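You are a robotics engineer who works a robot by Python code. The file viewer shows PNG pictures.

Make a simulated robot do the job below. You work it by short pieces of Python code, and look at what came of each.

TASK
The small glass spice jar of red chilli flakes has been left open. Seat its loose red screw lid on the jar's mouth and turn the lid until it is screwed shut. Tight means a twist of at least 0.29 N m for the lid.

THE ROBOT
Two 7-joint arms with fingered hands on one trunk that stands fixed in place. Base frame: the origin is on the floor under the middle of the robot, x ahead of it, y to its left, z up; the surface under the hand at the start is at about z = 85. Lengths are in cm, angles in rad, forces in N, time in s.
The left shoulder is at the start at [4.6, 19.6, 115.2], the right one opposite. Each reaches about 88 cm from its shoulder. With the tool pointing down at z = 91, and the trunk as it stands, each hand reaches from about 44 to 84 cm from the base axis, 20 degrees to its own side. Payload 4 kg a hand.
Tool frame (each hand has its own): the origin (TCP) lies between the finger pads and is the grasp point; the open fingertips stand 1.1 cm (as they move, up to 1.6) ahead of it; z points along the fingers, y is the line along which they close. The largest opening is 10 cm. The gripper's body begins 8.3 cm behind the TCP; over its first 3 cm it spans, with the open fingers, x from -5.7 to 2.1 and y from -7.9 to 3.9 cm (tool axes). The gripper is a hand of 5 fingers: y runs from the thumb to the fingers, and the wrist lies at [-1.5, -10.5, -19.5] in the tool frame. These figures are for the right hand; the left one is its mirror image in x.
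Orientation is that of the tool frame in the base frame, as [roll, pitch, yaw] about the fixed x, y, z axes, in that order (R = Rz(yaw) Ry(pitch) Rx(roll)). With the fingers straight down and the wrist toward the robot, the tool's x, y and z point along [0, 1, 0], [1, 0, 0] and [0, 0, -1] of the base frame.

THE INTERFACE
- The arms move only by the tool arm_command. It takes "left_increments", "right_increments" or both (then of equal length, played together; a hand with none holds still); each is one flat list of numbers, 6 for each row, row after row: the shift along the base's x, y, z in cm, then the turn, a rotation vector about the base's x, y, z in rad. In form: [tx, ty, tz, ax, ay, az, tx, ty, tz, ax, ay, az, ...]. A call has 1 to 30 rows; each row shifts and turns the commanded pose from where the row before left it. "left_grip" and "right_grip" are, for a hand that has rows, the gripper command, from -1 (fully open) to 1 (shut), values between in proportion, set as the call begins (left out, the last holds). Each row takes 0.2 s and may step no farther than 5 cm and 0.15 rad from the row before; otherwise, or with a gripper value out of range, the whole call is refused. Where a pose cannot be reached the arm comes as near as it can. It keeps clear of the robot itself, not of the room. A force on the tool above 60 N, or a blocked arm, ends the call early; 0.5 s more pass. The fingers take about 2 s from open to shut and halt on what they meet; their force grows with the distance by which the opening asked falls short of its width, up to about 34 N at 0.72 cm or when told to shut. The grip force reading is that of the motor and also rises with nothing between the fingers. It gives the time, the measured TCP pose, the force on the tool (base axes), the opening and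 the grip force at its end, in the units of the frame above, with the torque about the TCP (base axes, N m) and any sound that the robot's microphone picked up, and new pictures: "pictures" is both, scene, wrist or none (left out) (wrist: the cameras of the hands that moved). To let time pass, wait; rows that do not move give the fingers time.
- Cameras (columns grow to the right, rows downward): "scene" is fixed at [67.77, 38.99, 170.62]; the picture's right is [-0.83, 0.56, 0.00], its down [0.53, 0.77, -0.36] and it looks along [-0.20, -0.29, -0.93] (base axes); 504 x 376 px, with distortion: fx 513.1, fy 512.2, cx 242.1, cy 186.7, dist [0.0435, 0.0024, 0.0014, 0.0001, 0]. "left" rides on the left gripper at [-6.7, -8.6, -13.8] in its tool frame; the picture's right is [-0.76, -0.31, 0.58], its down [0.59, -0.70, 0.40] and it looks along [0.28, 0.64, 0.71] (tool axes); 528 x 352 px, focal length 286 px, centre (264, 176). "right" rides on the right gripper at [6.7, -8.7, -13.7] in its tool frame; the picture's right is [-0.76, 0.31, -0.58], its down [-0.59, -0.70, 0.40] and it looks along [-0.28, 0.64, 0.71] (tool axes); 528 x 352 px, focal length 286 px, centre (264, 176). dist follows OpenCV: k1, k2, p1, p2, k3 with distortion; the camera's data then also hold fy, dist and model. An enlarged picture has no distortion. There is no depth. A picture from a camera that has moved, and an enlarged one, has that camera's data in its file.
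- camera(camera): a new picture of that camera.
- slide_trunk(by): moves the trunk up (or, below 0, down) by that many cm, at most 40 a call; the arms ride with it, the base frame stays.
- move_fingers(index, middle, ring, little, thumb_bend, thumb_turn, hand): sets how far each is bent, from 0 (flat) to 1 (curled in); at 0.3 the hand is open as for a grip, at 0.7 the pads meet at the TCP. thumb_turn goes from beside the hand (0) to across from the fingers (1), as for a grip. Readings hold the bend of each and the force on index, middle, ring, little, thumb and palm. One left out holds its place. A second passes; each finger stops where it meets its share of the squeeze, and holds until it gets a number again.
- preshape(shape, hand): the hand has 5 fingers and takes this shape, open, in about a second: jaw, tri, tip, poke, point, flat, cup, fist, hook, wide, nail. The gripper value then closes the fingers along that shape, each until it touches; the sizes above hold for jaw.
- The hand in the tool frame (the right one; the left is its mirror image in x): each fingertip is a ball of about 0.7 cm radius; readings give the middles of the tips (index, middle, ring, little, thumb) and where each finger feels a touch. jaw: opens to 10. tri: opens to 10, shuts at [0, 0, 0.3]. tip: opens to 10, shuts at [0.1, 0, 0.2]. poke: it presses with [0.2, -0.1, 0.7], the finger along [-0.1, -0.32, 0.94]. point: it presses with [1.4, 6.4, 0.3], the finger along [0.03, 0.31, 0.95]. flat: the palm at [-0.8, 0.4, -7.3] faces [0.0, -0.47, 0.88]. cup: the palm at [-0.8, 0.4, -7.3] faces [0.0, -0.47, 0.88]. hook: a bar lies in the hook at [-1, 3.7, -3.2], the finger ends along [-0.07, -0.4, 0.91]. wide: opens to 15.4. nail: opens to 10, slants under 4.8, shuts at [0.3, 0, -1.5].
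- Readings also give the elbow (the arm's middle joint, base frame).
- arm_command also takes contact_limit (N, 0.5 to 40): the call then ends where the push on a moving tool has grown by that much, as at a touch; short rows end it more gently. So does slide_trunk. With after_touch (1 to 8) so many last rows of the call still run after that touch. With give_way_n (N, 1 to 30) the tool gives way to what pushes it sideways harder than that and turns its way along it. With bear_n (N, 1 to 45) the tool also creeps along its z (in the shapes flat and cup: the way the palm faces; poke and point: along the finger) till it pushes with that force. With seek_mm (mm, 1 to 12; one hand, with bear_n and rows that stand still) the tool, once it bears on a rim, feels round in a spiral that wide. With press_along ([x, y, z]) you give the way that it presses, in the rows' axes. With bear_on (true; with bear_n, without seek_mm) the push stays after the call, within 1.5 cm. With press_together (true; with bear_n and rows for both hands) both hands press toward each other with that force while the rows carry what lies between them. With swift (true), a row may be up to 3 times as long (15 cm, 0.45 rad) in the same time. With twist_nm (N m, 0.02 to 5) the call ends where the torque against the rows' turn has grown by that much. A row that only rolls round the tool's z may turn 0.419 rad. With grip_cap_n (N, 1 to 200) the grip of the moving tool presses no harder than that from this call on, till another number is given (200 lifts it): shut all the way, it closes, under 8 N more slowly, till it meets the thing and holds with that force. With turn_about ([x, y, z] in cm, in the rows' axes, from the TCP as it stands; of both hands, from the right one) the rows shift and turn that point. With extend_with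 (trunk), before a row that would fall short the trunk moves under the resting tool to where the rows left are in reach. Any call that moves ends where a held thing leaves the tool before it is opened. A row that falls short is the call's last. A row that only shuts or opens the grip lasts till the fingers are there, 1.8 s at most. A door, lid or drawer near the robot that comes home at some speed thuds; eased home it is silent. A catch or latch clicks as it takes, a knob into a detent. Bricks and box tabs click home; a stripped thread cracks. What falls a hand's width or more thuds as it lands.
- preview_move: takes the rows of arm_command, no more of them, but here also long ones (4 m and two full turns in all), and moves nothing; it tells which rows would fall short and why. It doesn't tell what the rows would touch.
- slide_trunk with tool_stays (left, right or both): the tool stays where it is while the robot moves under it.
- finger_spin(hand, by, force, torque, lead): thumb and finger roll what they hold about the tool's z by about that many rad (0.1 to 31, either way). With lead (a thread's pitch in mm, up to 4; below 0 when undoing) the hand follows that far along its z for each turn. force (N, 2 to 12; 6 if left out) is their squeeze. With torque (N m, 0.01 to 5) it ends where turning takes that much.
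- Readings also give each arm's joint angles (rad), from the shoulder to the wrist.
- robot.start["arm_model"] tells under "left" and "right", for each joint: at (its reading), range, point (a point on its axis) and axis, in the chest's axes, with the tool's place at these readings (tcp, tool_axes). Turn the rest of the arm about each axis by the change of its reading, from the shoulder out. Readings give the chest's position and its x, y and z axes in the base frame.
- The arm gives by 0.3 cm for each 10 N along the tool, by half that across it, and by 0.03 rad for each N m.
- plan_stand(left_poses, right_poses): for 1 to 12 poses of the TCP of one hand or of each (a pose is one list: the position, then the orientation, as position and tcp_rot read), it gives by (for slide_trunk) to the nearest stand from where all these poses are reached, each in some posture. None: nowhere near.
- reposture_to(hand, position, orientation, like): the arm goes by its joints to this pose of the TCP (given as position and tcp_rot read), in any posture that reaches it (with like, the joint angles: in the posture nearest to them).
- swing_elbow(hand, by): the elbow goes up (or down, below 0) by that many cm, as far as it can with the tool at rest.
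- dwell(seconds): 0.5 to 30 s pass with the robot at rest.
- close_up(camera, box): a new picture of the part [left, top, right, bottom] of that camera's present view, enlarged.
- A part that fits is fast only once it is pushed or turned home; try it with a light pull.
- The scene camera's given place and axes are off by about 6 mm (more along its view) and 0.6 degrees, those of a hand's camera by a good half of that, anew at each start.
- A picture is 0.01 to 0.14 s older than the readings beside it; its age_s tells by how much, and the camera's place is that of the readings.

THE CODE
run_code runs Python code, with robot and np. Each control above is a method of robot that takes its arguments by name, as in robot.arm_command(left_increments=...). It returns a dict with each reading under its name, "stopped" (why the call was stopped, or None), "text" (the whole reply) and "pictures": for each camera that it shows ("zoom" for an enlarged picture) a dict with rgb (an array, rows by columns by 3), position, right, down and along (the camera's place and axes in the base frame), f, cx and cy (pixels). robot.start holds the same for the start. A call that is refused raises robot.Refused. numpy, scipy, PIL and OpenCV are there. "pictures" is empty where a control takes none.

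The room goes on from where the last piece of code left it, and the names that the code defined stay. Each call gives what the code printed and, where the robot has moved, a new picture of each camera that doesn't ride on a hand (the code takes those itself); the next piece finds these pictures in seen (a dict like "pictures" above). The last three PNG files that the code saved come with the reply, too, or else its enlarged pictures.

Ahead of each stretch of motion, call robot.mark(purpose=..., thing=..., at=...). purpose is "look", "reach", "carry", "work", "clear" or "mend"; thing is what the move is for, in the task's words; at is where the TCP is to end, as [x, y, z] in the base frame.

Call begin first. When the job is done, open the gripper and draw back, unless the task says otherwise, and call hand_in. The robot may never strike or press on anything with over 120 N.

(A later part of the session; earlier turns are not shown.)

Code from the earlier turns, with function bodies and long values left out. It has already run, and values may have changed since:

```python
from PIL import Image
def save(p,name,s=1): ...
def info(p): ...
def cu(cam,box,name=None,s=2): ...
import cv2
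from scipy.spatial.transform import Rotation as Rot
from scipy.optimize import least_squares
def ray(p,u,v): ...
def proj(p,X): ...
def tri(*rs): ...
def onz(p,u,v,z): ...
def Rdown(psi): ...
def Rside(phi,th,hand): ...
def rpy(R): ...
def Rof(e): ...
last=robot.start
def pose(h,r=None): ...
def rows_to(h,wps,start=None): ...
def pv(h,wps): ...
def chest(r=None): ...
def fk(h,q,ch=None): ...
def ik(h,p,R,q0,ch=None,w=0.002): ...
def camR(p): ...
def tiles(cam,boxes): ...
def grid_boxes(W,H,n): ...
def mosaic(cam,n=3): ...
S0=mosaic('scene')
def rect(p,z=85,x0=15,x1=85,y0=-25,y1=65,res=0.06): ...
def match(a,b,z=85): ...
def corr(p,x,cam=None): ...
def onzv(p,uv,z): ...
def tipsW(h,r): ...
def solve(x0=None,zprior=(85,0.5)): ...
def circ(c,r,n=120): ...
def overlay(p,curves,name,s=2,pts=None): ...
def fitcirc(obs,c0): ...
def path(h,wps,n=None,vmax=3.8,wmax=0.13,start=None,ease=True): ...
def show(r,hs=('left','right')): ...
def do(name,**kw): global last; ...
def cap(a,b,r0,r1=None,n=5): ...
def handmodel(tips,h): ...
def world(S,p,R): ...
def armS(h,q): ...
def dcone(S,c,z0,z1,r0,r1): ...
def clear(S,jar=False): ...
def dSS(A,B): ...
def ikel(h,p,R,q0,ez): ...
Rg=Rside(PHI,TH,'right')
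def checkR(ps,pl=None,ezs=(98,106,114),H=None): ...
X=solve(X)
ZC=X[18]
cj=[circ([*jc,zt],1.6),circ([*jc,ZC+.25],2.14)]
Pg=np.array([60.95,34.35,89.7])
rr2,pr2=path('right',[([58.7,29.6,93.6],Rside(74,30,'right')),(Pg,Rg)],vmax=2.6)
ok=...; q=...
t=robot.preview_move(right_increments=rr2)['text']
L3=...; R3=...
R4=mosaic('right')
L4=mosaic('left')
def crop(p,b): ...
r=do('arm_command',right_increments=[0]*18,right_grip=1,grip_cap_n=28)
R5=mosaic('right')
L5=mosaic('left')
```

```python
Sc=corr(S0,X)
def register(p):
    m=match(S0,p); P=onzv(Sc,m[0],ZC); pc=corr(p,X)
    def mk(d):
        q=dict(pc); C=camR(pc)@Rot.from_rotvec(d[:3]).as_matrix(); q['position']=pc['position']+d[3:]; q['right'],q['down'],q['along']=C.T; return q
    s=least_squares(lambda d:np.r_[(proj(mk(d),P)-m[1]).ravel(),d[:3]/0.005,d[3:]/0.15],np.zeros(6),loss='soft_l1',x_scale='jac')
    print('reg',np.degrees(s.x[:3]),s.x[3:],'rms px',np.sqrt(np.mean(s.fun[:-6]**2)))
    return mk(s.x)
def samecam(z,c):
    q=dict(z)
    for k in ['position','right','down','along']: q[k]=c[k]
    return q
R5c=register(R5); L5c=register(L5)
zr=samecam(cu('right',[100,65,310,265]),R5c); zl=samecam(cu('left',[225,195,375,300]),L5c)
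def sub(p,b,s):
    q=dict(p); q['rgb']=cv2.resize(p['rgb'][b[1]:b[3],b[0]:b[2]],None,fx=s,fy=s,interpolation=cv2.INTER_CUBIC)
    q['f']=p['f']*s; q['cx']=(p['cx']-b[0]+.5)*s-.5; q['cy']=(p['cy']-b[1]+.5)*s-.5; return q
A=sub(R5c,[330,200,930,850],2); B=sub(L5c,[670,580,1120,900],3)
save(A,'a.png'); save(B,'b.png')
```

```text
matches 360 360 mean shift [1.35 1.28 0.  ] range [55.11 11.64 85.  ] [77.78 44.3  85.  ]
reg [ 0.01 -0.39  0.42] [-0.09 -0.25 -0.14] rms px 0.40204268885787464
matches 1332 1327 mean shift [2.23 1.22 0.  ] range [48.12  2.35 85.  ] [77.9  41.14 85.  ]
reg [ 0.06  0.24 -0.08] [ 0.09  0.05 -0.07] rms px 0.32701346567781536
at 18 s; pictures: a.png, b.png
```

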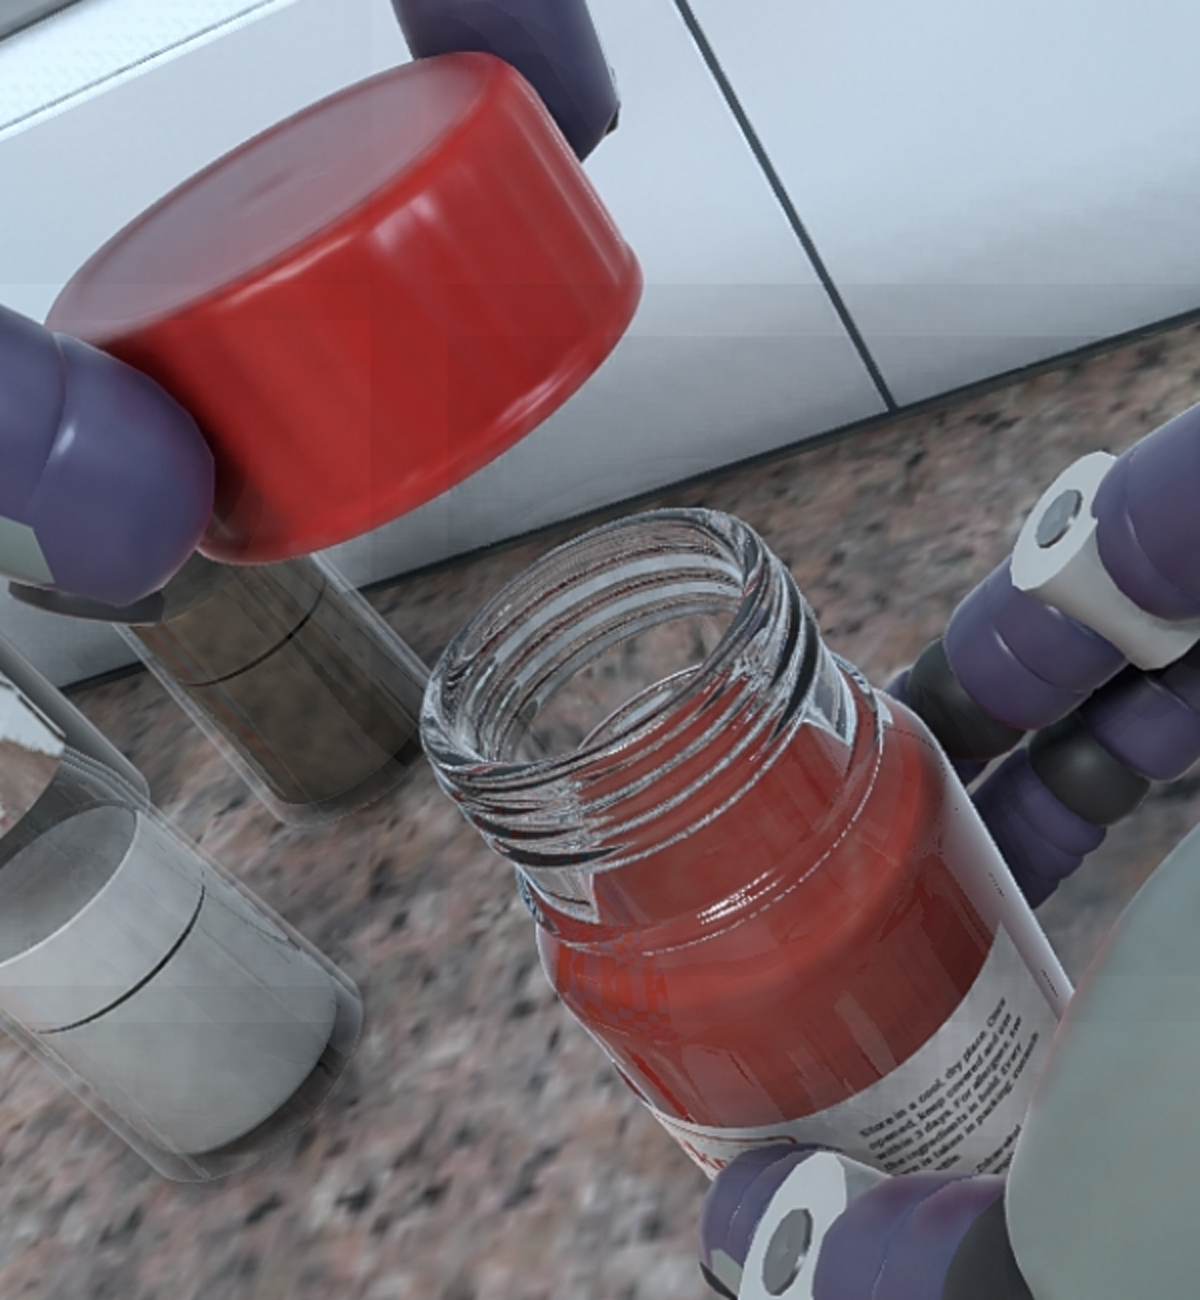

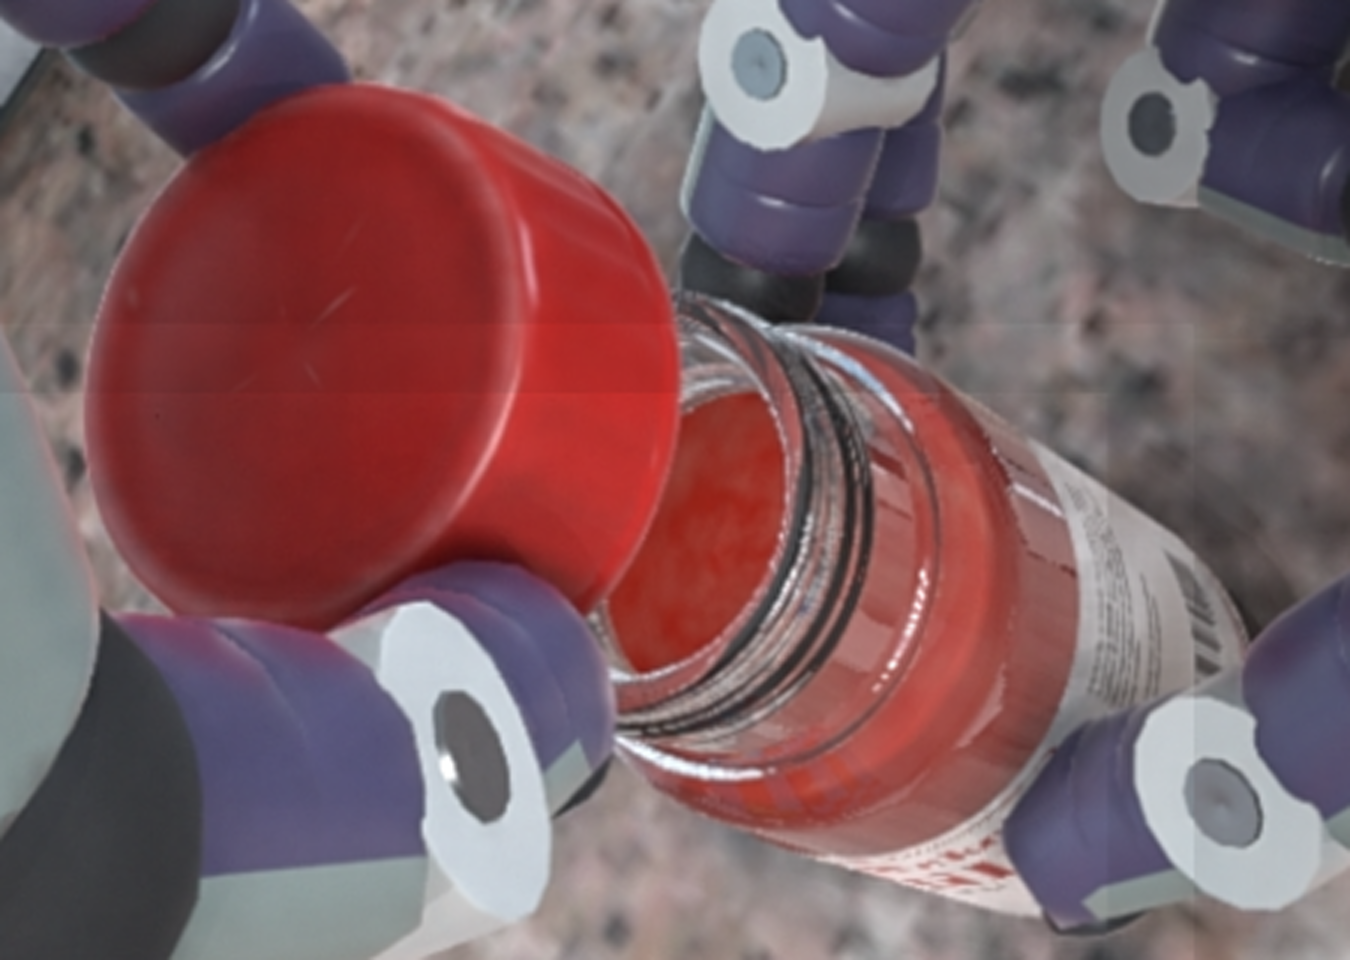

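```python
def axR(t): return Rot.from_rotvec([-t[1],t[0],0]).as_matrix()   # axis leans by t[0] toward +x, t[1] toward +y
def rays(p,uv):
    uv=np.array(uv,float); d=p['along'][None]+((uv[:,0]-p['cx'])/p['f'])[:,None]*p['right']+((uv[:,1]-p['cy'])/p['f'])[:,None]*p['down']
    return p['position'],d/np.linalg.norm(d,axis=1)[:,None]
def rcyl(rho,z,r,z0,z1,c):
    a=rho-(r-c); b=np.abs(z-(z0+z1)/2)-((z1-z0)/2-c)
    return np.hypot(np.maximum(a,0),np.maximum(b,0))+np.minimum(np.maximum(a,b),0)-c
def silres(p,uv,c,t,sdf,span=7):
    o,d=rays(p,uv); s0=(c-o)@d.T; s=s0[:,None]+np.linspace(-span,span,1400)[None]
    P=(o+d[:,None]*s[...,None]-c)@axR(t); return sdf(np.hypot(P[...,0],P[...,1]),P[...,2]).min(1)
def circres(p,uv,c,t,r,z):
    o,d=rays(p,uv); Rm=axR(t); o=(o-c)@Rm; d=d@Rm
    P=o+d*((z-o[2])/d[:,2])[:,None]; return (np.hypot(P[:,0],P[:,1])-r)*0.7
lidA=[(46,322),(90,259),(170,192),(270,126),(370,78),(440,55),(480,52),(515,70),(550,118),(590,178),(620,228),(641,280),(620,340),(560,408),(480,468),(400,517),(320,549),(250,564),(210,555)]
lidB=[(84,420),(92,330),(130,240),(190,158),(260,110),(350,83),(420,93),(480,122),(560,168),(620,208),(665,285),(681,380),(668,470),(635,555),(595,610),(170,610),(110,530)]
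def lidsdf(r,h): return lambda rho,z: np.minimum(rcyl(rho,z,r,0,h,0.18),rcyl(rho,z,r+0.03,0,0.16,0.06))
def fitlid(obs,c0,prior=True):
    f=lambda v:np.r_[np.concatenate([silres(p,uv,v[:3],v[3:5],lidsdf(v[5],v[6]),4) for p,uv in obs]),(v[5]-1.9)*.3,(v[6]-1.66)*.3]
    s=least_squares(f,np.r_[c0,0,0,1.9,1.65],diff_step=None,x_scale=[1,1,1,.3,.3,1,1]); print('lid bottom c',s.x[:3],'tilt deg',np.degrees(s.x[3:5]),'r,h',s.x[5:],'rms',s.fun.std()); return s.x
LV=fitlid([(A,lidA),(B,lidB)],[60.6,34.4,97.6])
p,R=pose('left'); print('lid bottom in tool',R.T@(LV[:3]-p),'tool z',R[:,2])
# jar
rimA=[(421,725),(433,672),(480,612),(550,553),(620,520),(680,508),(725,514),(755,535)]
bodyA=[(565,1005),(600,1050),(650,1112),(700,1165),(975,805),(1020,890),(1065,975)]
bodyB=[(1030,440),(1100,488),(1170,535),(800,853),(900,880),(1000,910)]
labA=[(660,1115),(720,1127),(780,1122),(850,1095),(920,1043),(970,980),(998,930)]
labB=[(1033,447),(1065,510),(1080,600),(1068,690),(1030,765),(960,830),(890,856)]
inB=[(700,330),(750,368),(778,420),(787,480),(775,550),(745,610),(700,655),(660,672),(625,678)]
def fitjar(v0):
    def f(v):
        c,t=v[:3],v[3:5]
        return np.concatenate([silres(A,rimA,c,t,lambda rho,z:rcyl(rho,z,v[5],-1.5,0,0.08),4),
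          silres(A,bodyA,c,t,lambda rho,z:rcyl(rho,z,v[6],-9.8,-2.6,0.2),12),silres(B,bodyB,c,t,lambda rho,z:rcyl(rho,z,v[6],-9.8,-2.6,0.2),12),
          circres(A,labA,c,t,v[6],v[7]),circres(B,labB,c,t,v[6],v[7]),circres(B,inB,c,t,v[8],-0.03),[(c[2]-94.82)*.5]])
    s=least_squares(f,v0,x_scale=[1,1,1,.2,.2,1,1,1,1]); print('mouth c',s.x[:3],'tilt deg',np.degrees(s.x[3:5]),s.x[5:],'rms',s.fun.std()); return s.x
JV=fitjar([60.7,34.4,94.8,0,0,1.62,2.14,-4.5,1.4])
def ring(v,r,z): return circ([0,0,z],r)@axR(v[3:5]).T+v[:3]
cs=[ring(LV,LV[5]+.03,0.05),ring(LV,LV[5]-.05,LV[6]-.05),ring(JV,JV[5],-0.05),ring(JV,JV[8],0),ring(JV,JV[6],JV[7]),ring(JV,JV[6],-9.6)]
overlay(A,cs,'a.png',1); overlay(B,cs,'b.png',1)
```

```text
lid bottom c [60.61 34.38 97.61] tilt deg [-0.75 -0.54] r,h [1.92 1.74] rms 0.017433971207910442
lid bottom in tool [-0.06 -0.28  1.53] tool z [-0.    0.01 -1.  ]
mouth c [60.65 34.43 94.95] tilt deg [-0.9  -1.83] [ 1.68  2.17 -4.23  1.41] rms 0.018997198467678958
at 18 s; pictures: a.png, b.png
```

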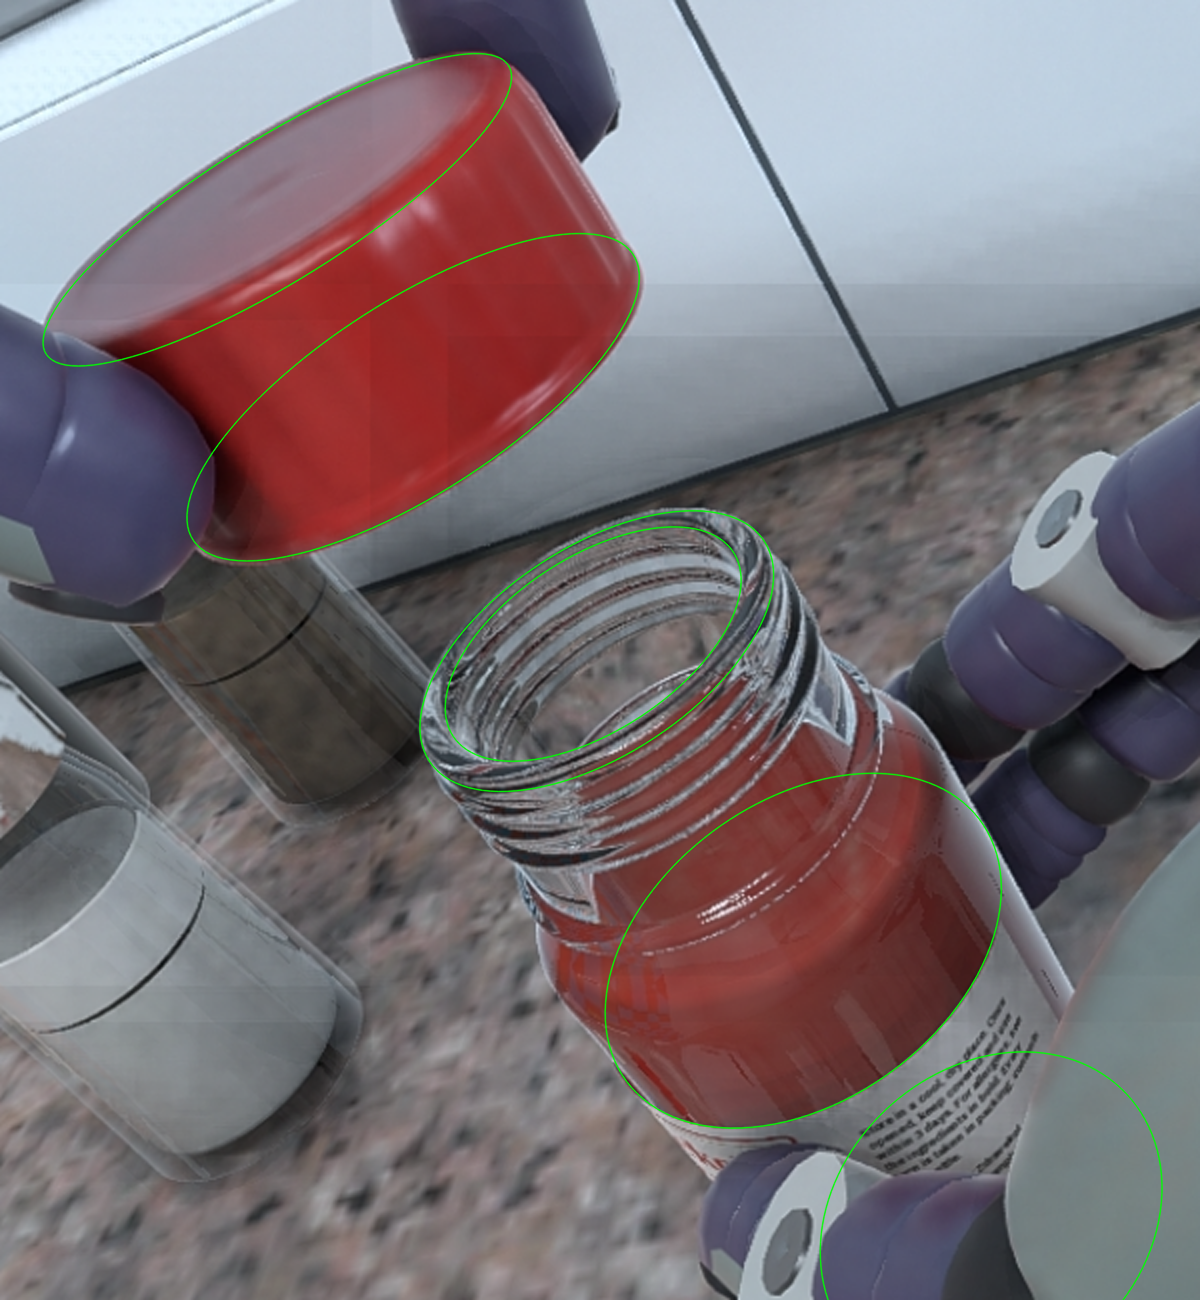

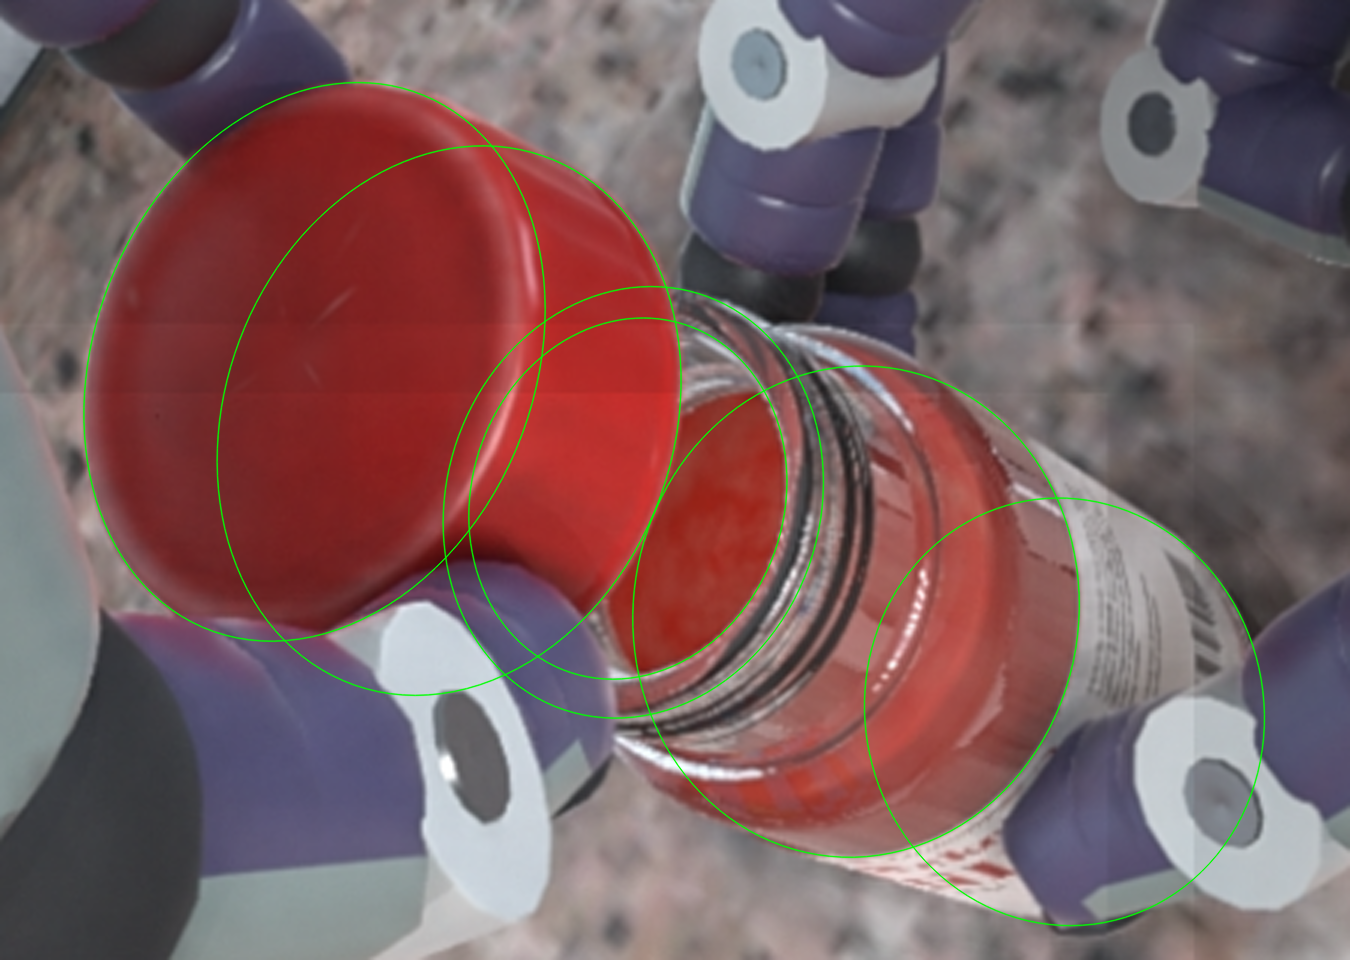

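```python
p,R=pose('left')
robot.mark(purpose='carry',thing='red screw lid',at=[float(p[0]+0.05),float(p[1]+0.05),95.6])
rows=[]
for dz in (0.7,0.9,0.6): rows+=[0.035*dz/2.2,0.02*dz/2.2,-dz,0.02*dz/2.2,-0.002*dz/2.2,0]
for i in range(10): rows+=[0.003,0.006,-0.2,0,0,0]
r=do('arm_command',left_increments=rows,contact_limit=3); show(r)
R6=mosaic('right'); L6=mosaic('left'); r6=r
R6c=register(R6); L6c=register(L6)
A=sub(R6c,[400,300,950,850],2); B=sub(L6c,[670,580,1120,900],3)
overlay(A,cs[2:],'a.png',1); overlay(B,cs[2:],'b.png',1)
```

```text
t 20.2 stopped stopped in row 8 (left hand): the force on the tool changed by as much as was asked; the commanded pose now lies on the row's line, as far along as the tool got
  left_position [61.14, 34.52, 96.5]
  left_tcp_rot [-3.132, -0.024, 1.138]
  left_contact_force [0.6, 0.3, 1.2]
  left_moment [0.05, -0.02, -0.02]
  left_grip_width 3.27
  left_grasp_force 10.1
  left_shape tip
  left_bend [0.58, 1.0, 1.0, 1.0, 0.55, 1.0]
  left_finger forces [9.2, 0.1, 0.1, 0.0, 9.5, 0.0]
  left_fingertips [[-0.04, 2.0, 0.35], [0.84, -1.51, -4.95], [2.34, -1.97, -5.49], [3.15, -1.7, -6.22], [-0.03, -2.7, 0.31]]
  left_touch [[-0.1, 1.64, 0.27], None, None, None, [0.03, -2.21, 0.15]]
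  left_joint angles [-0.869, 2.143, 0.698, 1.545, 1.963, -0.625, -0.122]
  left_elbow [22.4, 47.42, 124.81]
  right_position [60.85, 34.17, 89.76]
  right_tcp_rot [-3.137, -1.086, 1.3]
  right_contact_force [-0.3, -0.1, 0.9]
  right_moment [0.0, 0.01, 0.01]
  right_grip_width 2.94
  right_grasp_force 28.2
  right_shape tri
  right_bend [0.57, 0.58, 1.0, 1.0, 0.55, 0.99]
  right_finger forces [12.6, 14.5, 0.0, 0.0, 26.5, 0.1]
  right_fingertips [[0.9, 2.45, 0.37], [-0.68, 2.2, 0.43], [-2.31, -1.88, -5.48], [-3.21, -1.65, -6.3], [0.34, -2.62, 0.33]]
  right_touch [[0.86, 1.97, 0.18], [-0.58, 1.79, 0.53], None, None, [0.33, -2.26, 0.35]]
  right_joint angles [1.19, -0.197, -1.471, 1.091, 0.033, -0.74, 2.461]
  right_elbow [34.18, -9.94, 100.5]
["left joints allow a turn about the tool's z of: [1.047, -2.094]", 'chest position: [2.68, 0.13, 115.27]', "stopped in row 8 (left hand): the force on the tool changed by as much as was asked; the commanded pose now lies on the row's line, as far along as the tool got"]
matches 339 333 mean shift [1.15 1.2  0.  ] range [55.11 11.64 85.  ] [77.59 44.3  85.  ]
reg [ 0.15 -0.29  0.37] [ 0.07 -0.1  -0.18] rms px 0.38866144782183915
matches 1172 1170 mean shift [2.25 1.15 0.  ] range [48.99  5.94 85.  ] [77.9  41.14 85.  ]
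reg [-0.06  0.24 -0.06] [ 0.1   0.04 -0.03] rms px 0.34579263473295013
at 20 s; pictures: scene, a.png, b.png
```

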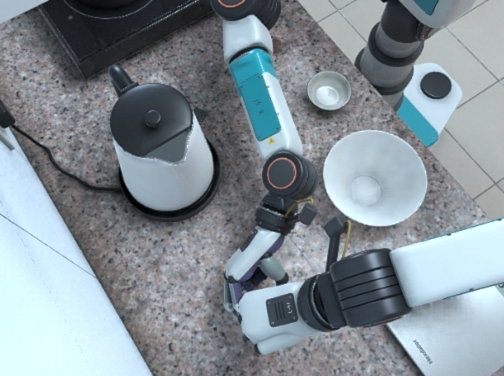

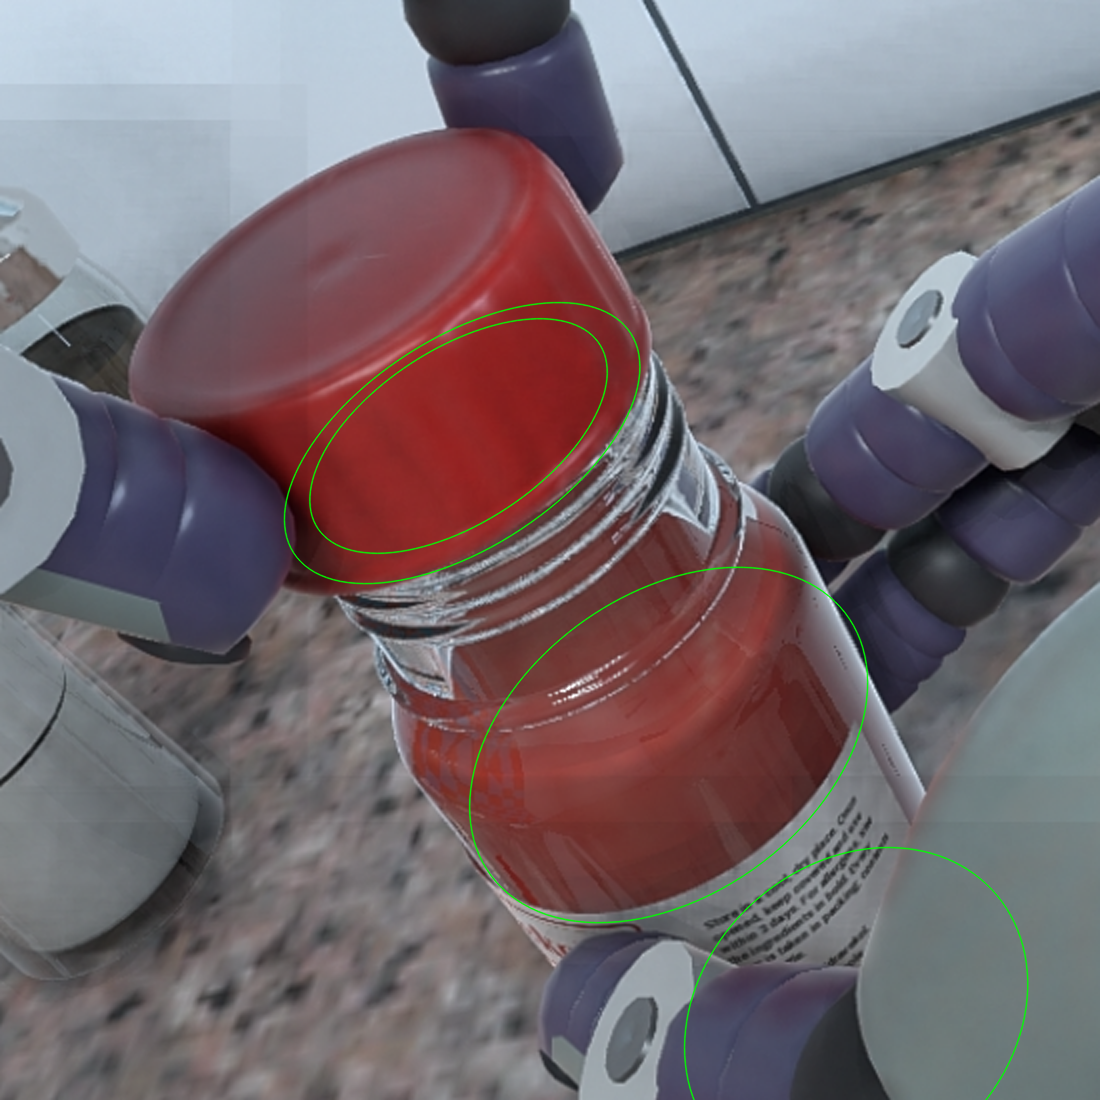

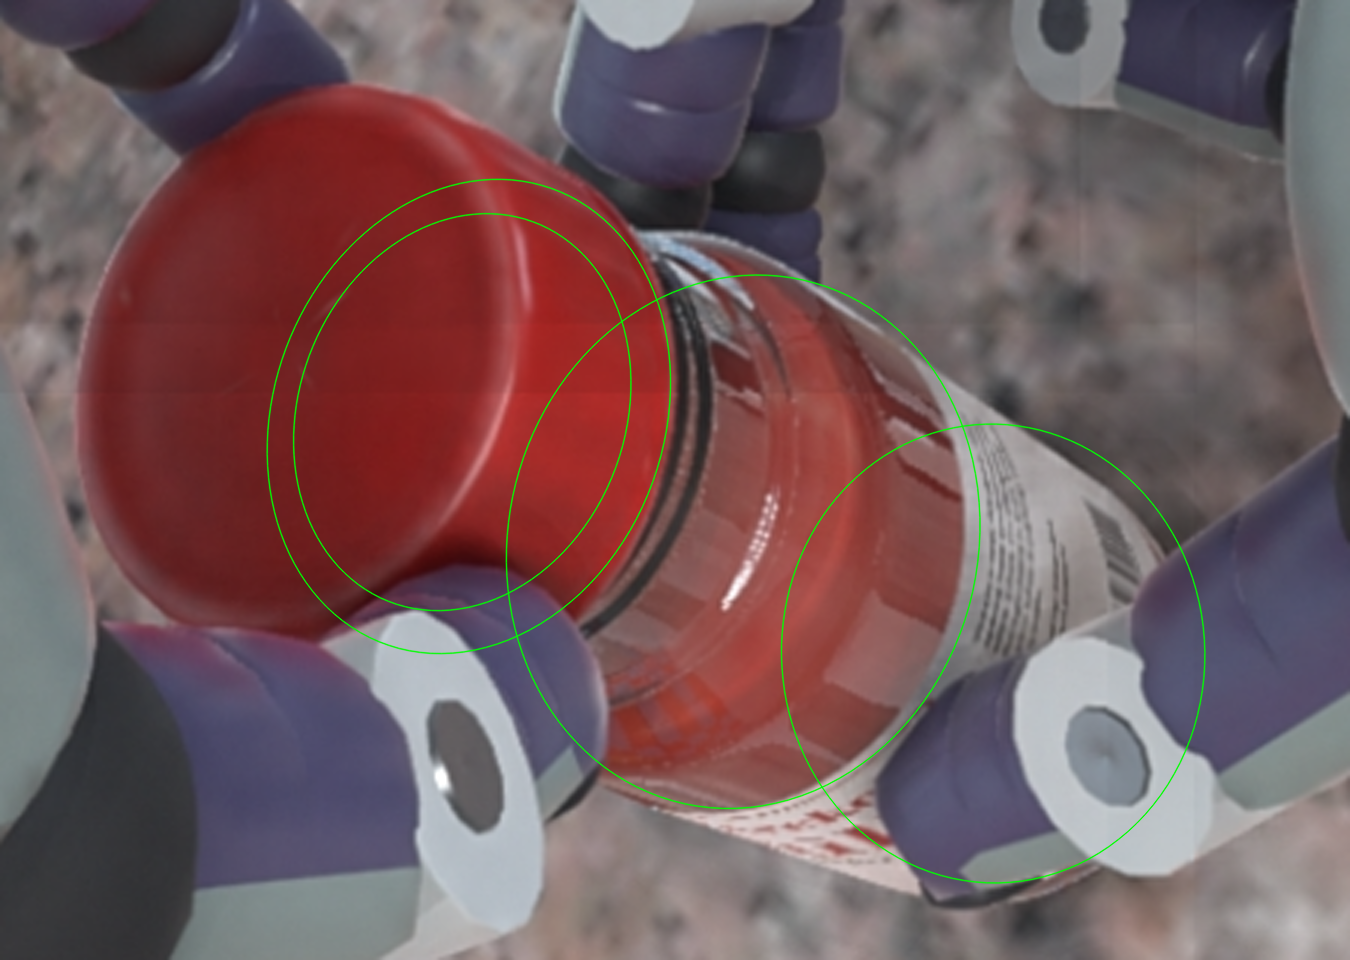

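```python
def snap(p,uv,w=5):
    return uv
lidA=[(130,375),(143,320),(190,258),(260,198),(350,152),(430,130),(480,128),(525,138),(560,175),(600,237),(635,295),(651,335),(635,400),(580,470),(500,535),(420,577),(340,596),(295,589)]
lidB=[(77,420),(86,330),(122,240),(185,158),(255,111),(345,84),(415,94),(478,123),(555,168),(612,208),(657,285),(675,380),(663,470),(630,555),(590,610),(165,615),(104,535)]
LV=fitlid([(A,lidA),(B,lidB)],[60.8,34.6,95])
bodyA=[(420,790),(460,845),(500,895),(548,952),(830,595),(875,690),(920,790)]
bodyB=[(935,372),(1010,428),(1085,485),(690,818),(780,848),(900,886)]
labA=[(520,902),(580,913),(640,910),(710,882),(780,828),(830,765),(856,712)]
labB=[(928,380),(955,440),(966,530),(955,620),(918,700),(850,772),(770,803)]
def fitjar2(v0,J):
    def f(v):
        c,t=v[:3],v[3:5]
        return np.concatenate([silres(A,bodyA,c,t,lambda rho,z:rcyl(rho,z,J[6],-9.8,-2.6,0.2),12),silres(B,bodyB,c,t,lambda rho,z:rcyl(rho,z,J[6],-9.8,-2.6,0.2),12),
          circres(A,labA,c,t,J[6],J[7]),circres(B,labB,c,t,J[6],J[7]),[(c[2]-94.93)*.5]])
    s=least_squares(f,v0,x_scale=[1,1,1,.2,.2]); print('mouth c',s.x[:3],'tilt deg',np.degrees(s.x[3:5]),'rms',s.fun.std()); return np.r_[s.x,J[5:]]
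JV2=fitjar2(JV[:5],JV)
cs=[ring(LV,LV[5]+.03,0.05),ring(LV,LV[5]-.05,LV[6]-.05),ring(JV2,JV[5],-0.05),ring(JV2,JV[5]+.06,-1.0),ring(JV2,JV[6],JV[7]),ring(JV2,JV[6],-9.6)]
overlay(A,cs,'a.png',1); overlay(B,cs,'b.png',1)
```

```text
lid bottom c [60.73 34.56 95.06] tilt deg [-2.98 -3.16] r,h [1.91 1.69] rms 0.018026011975427664
mouth c [60.69 34.38 94.99] tilt deg [-1.14 -3.87] rms 0.021343920534530846
at 20 s; pictures: a.png, b.png
```

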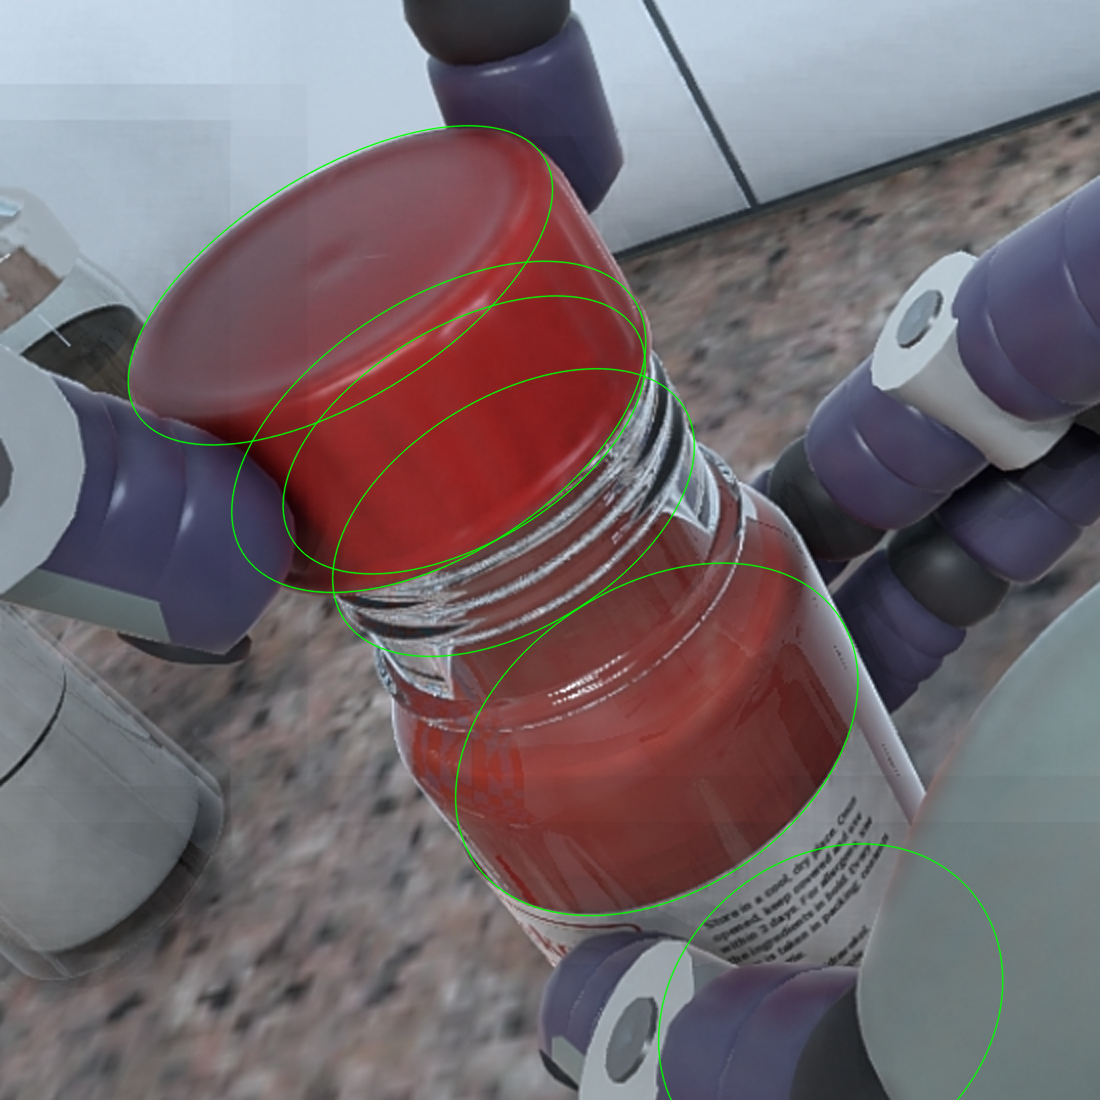

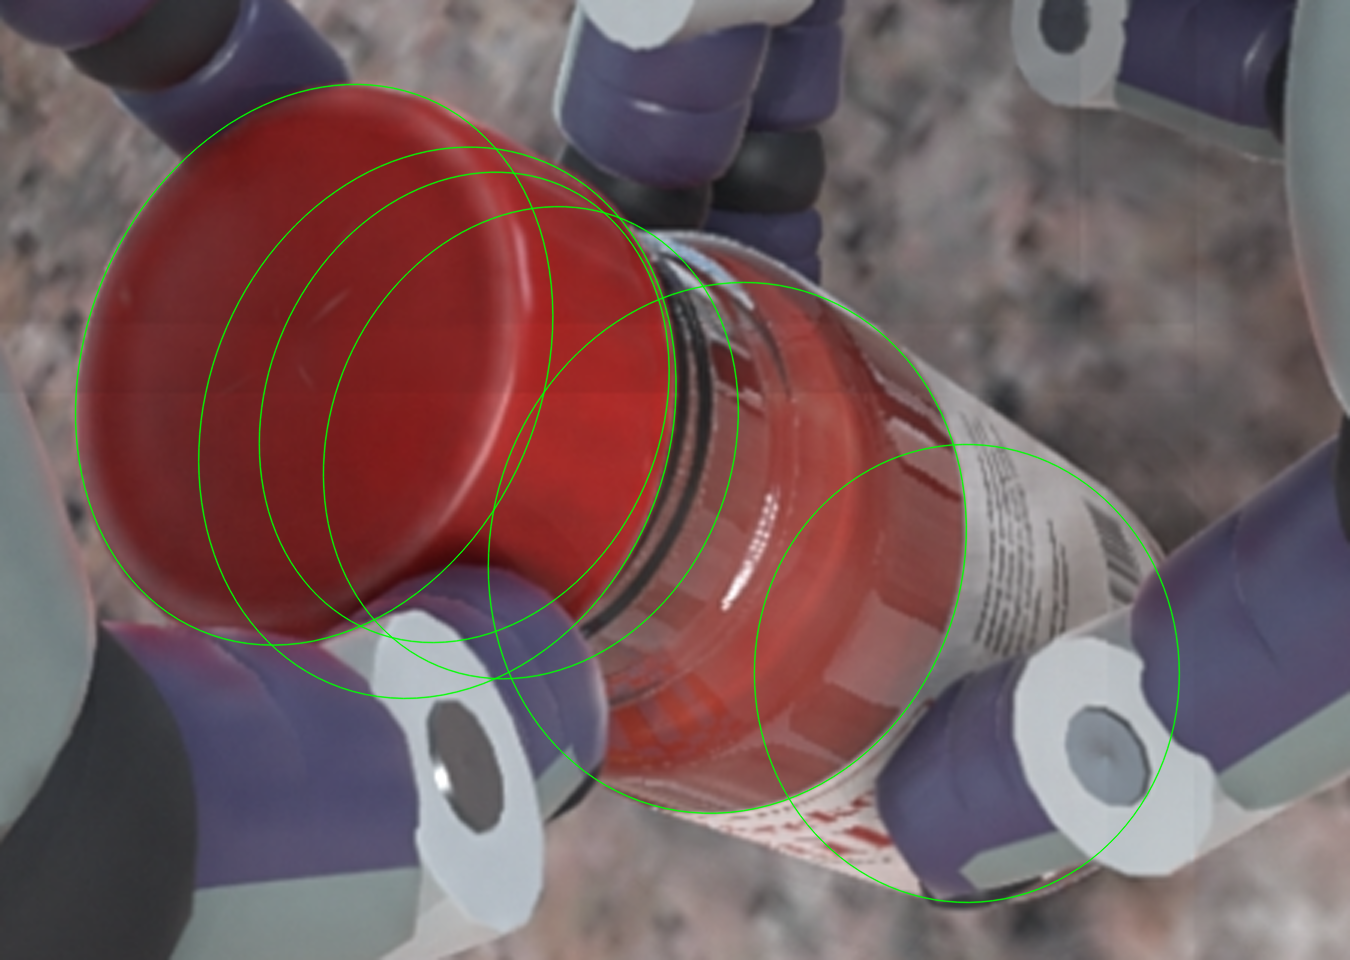

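```python
p,R=pose('right'); m=JV2[:3]
robot.mark(purpose='mend',thing='glass spice jar (stand it level)',at=[float(p[0]),float(p[1]-0.2),float(p[2]-0.2)])
Q=axR(JV2[3:5]).T
p2=m+np.array([0.04,0.15,-0.03])+Q@(p-m)
rows,_=path('right',[(p2,Q@R)],n=3)
rows+=[0,0,-0.08,0,0,0]*7
print(np.array(rows).reshape(-1,6)[:3].sum(0))
r=do('arm_command',right_increments=rows,contact_limit=6); show(r)
R7=mosaic('right'); L7=mosaic('left'); r7=r
R7c=register(R7); L7c=register(L7)
A=sub(R7c,[400,300,950,850],2); B=sub(L7c,[670,580,1120,900],3)
save(A,'a.png'); save(B,'b.png')
```

```text
[-0.06 -0.2  -0.01 -0.07  0.02  0.  ]
t 22.7 stopped stopped in row 10 (right hand): the force on the tool changed by as much as was asked; the commanded pose now lies on the row's line, as far along as the tool got
  left_position [61.11, 34.49, 96.48]
  left_tcp_rot [-3.13, -0.024, 1.139]
  left_contact_force [0.1, 0.4, 0.1]
  left_moment [0.02, 0.0, 0.02]
  left_grip_width 3.28
  left_grasp_force 10.3
  left_shape tip
  left_bend [0.58, 1.0, 1.0, 1.0, 0.55, 1.0]
  left_finger forces [9.3, 0.0, 0.0, 0.1, 9.4, 0.0]
  left_fingertips [[-0.04, 2.0, 0.35], [0.84, -1.51, -4.95], [2.34, -1.97, -5.49], [3.15, -1.7, -6.22], [-0.05, -2.82, 0.26]]
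  left_touch [[0.02, 1.57, 0.19], None, None, None, [0.03, -2.14, 0.18]]
  left_joint angles [-0.869, 2.143, 0.696, 1.545, 1.962, -0.625, -0.12]
  left_elbow [22.4, 47.42, 124.81]
  right_position [60.68, 34.2, 89.67]
  right_tcp_rot [-3.135, -1.022, 1.304]
  right_contact_force [-0.3, 0.0, 2.1]
  right_moment [0.0, -0.02, 0.01]
  right_grip_width 2.93
  right_grasp_force 27.8
  right_shape tri
  right_bend [0.57, 0.58, 1.0, 1.0, 0.55, 1.0]
  right_finger forces [12.1, 15.1, 0.1, 0.0, 27.3, 0.0]
  right_fingertips [[1.01, 2.34, 0.41], [-0.68, 2.2, 0.43], [-2.31, -1.88, -5.48], [-3.21, -1.65, -6.3], [0.18, -2.7, 0.31]]
  right_touch [[1.02, 1.96, 0.16], [-0.56, 1.79, 0.52], None, None, [0.21, -2.21, 0.38]]
  right_joint angles [1.22, -0.204, -1.482, 1.091, 0.124, -0.778, 2.381]
  right_elbow [34.7, -9.67, 101.1]
["right joints allow a turn about the tool's z of: [0.873, -0.873]", 'chest position: [2.66, 0.11, 115.27]', "stopped in row 10 (right hand): the force on the tool changed by as much as was asked; the commanded pose now lies on the row's line, as far along as the tool got"]
matches 362 356 mean shift [1.39 1.26 0.  ] range [54.82 10.71 85.  ] [77.78 44.96 85.  ]
reg [ 0.08 -0.35  0.37] [-0.06 -0.21 -0.26] rms px 0.3744480111472637
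matches 1205 1199 mean shift [2.3  1.12 0.  ] range [48.98  6.14 85.  ] [77.9  41.14 85.  ]
reg [-0.07  0.23 -0.05] [ 0.07  0.05 -0.03] rms px 0.3515182014407812
at 23 s; pictures: scene, a.png, b.png
```

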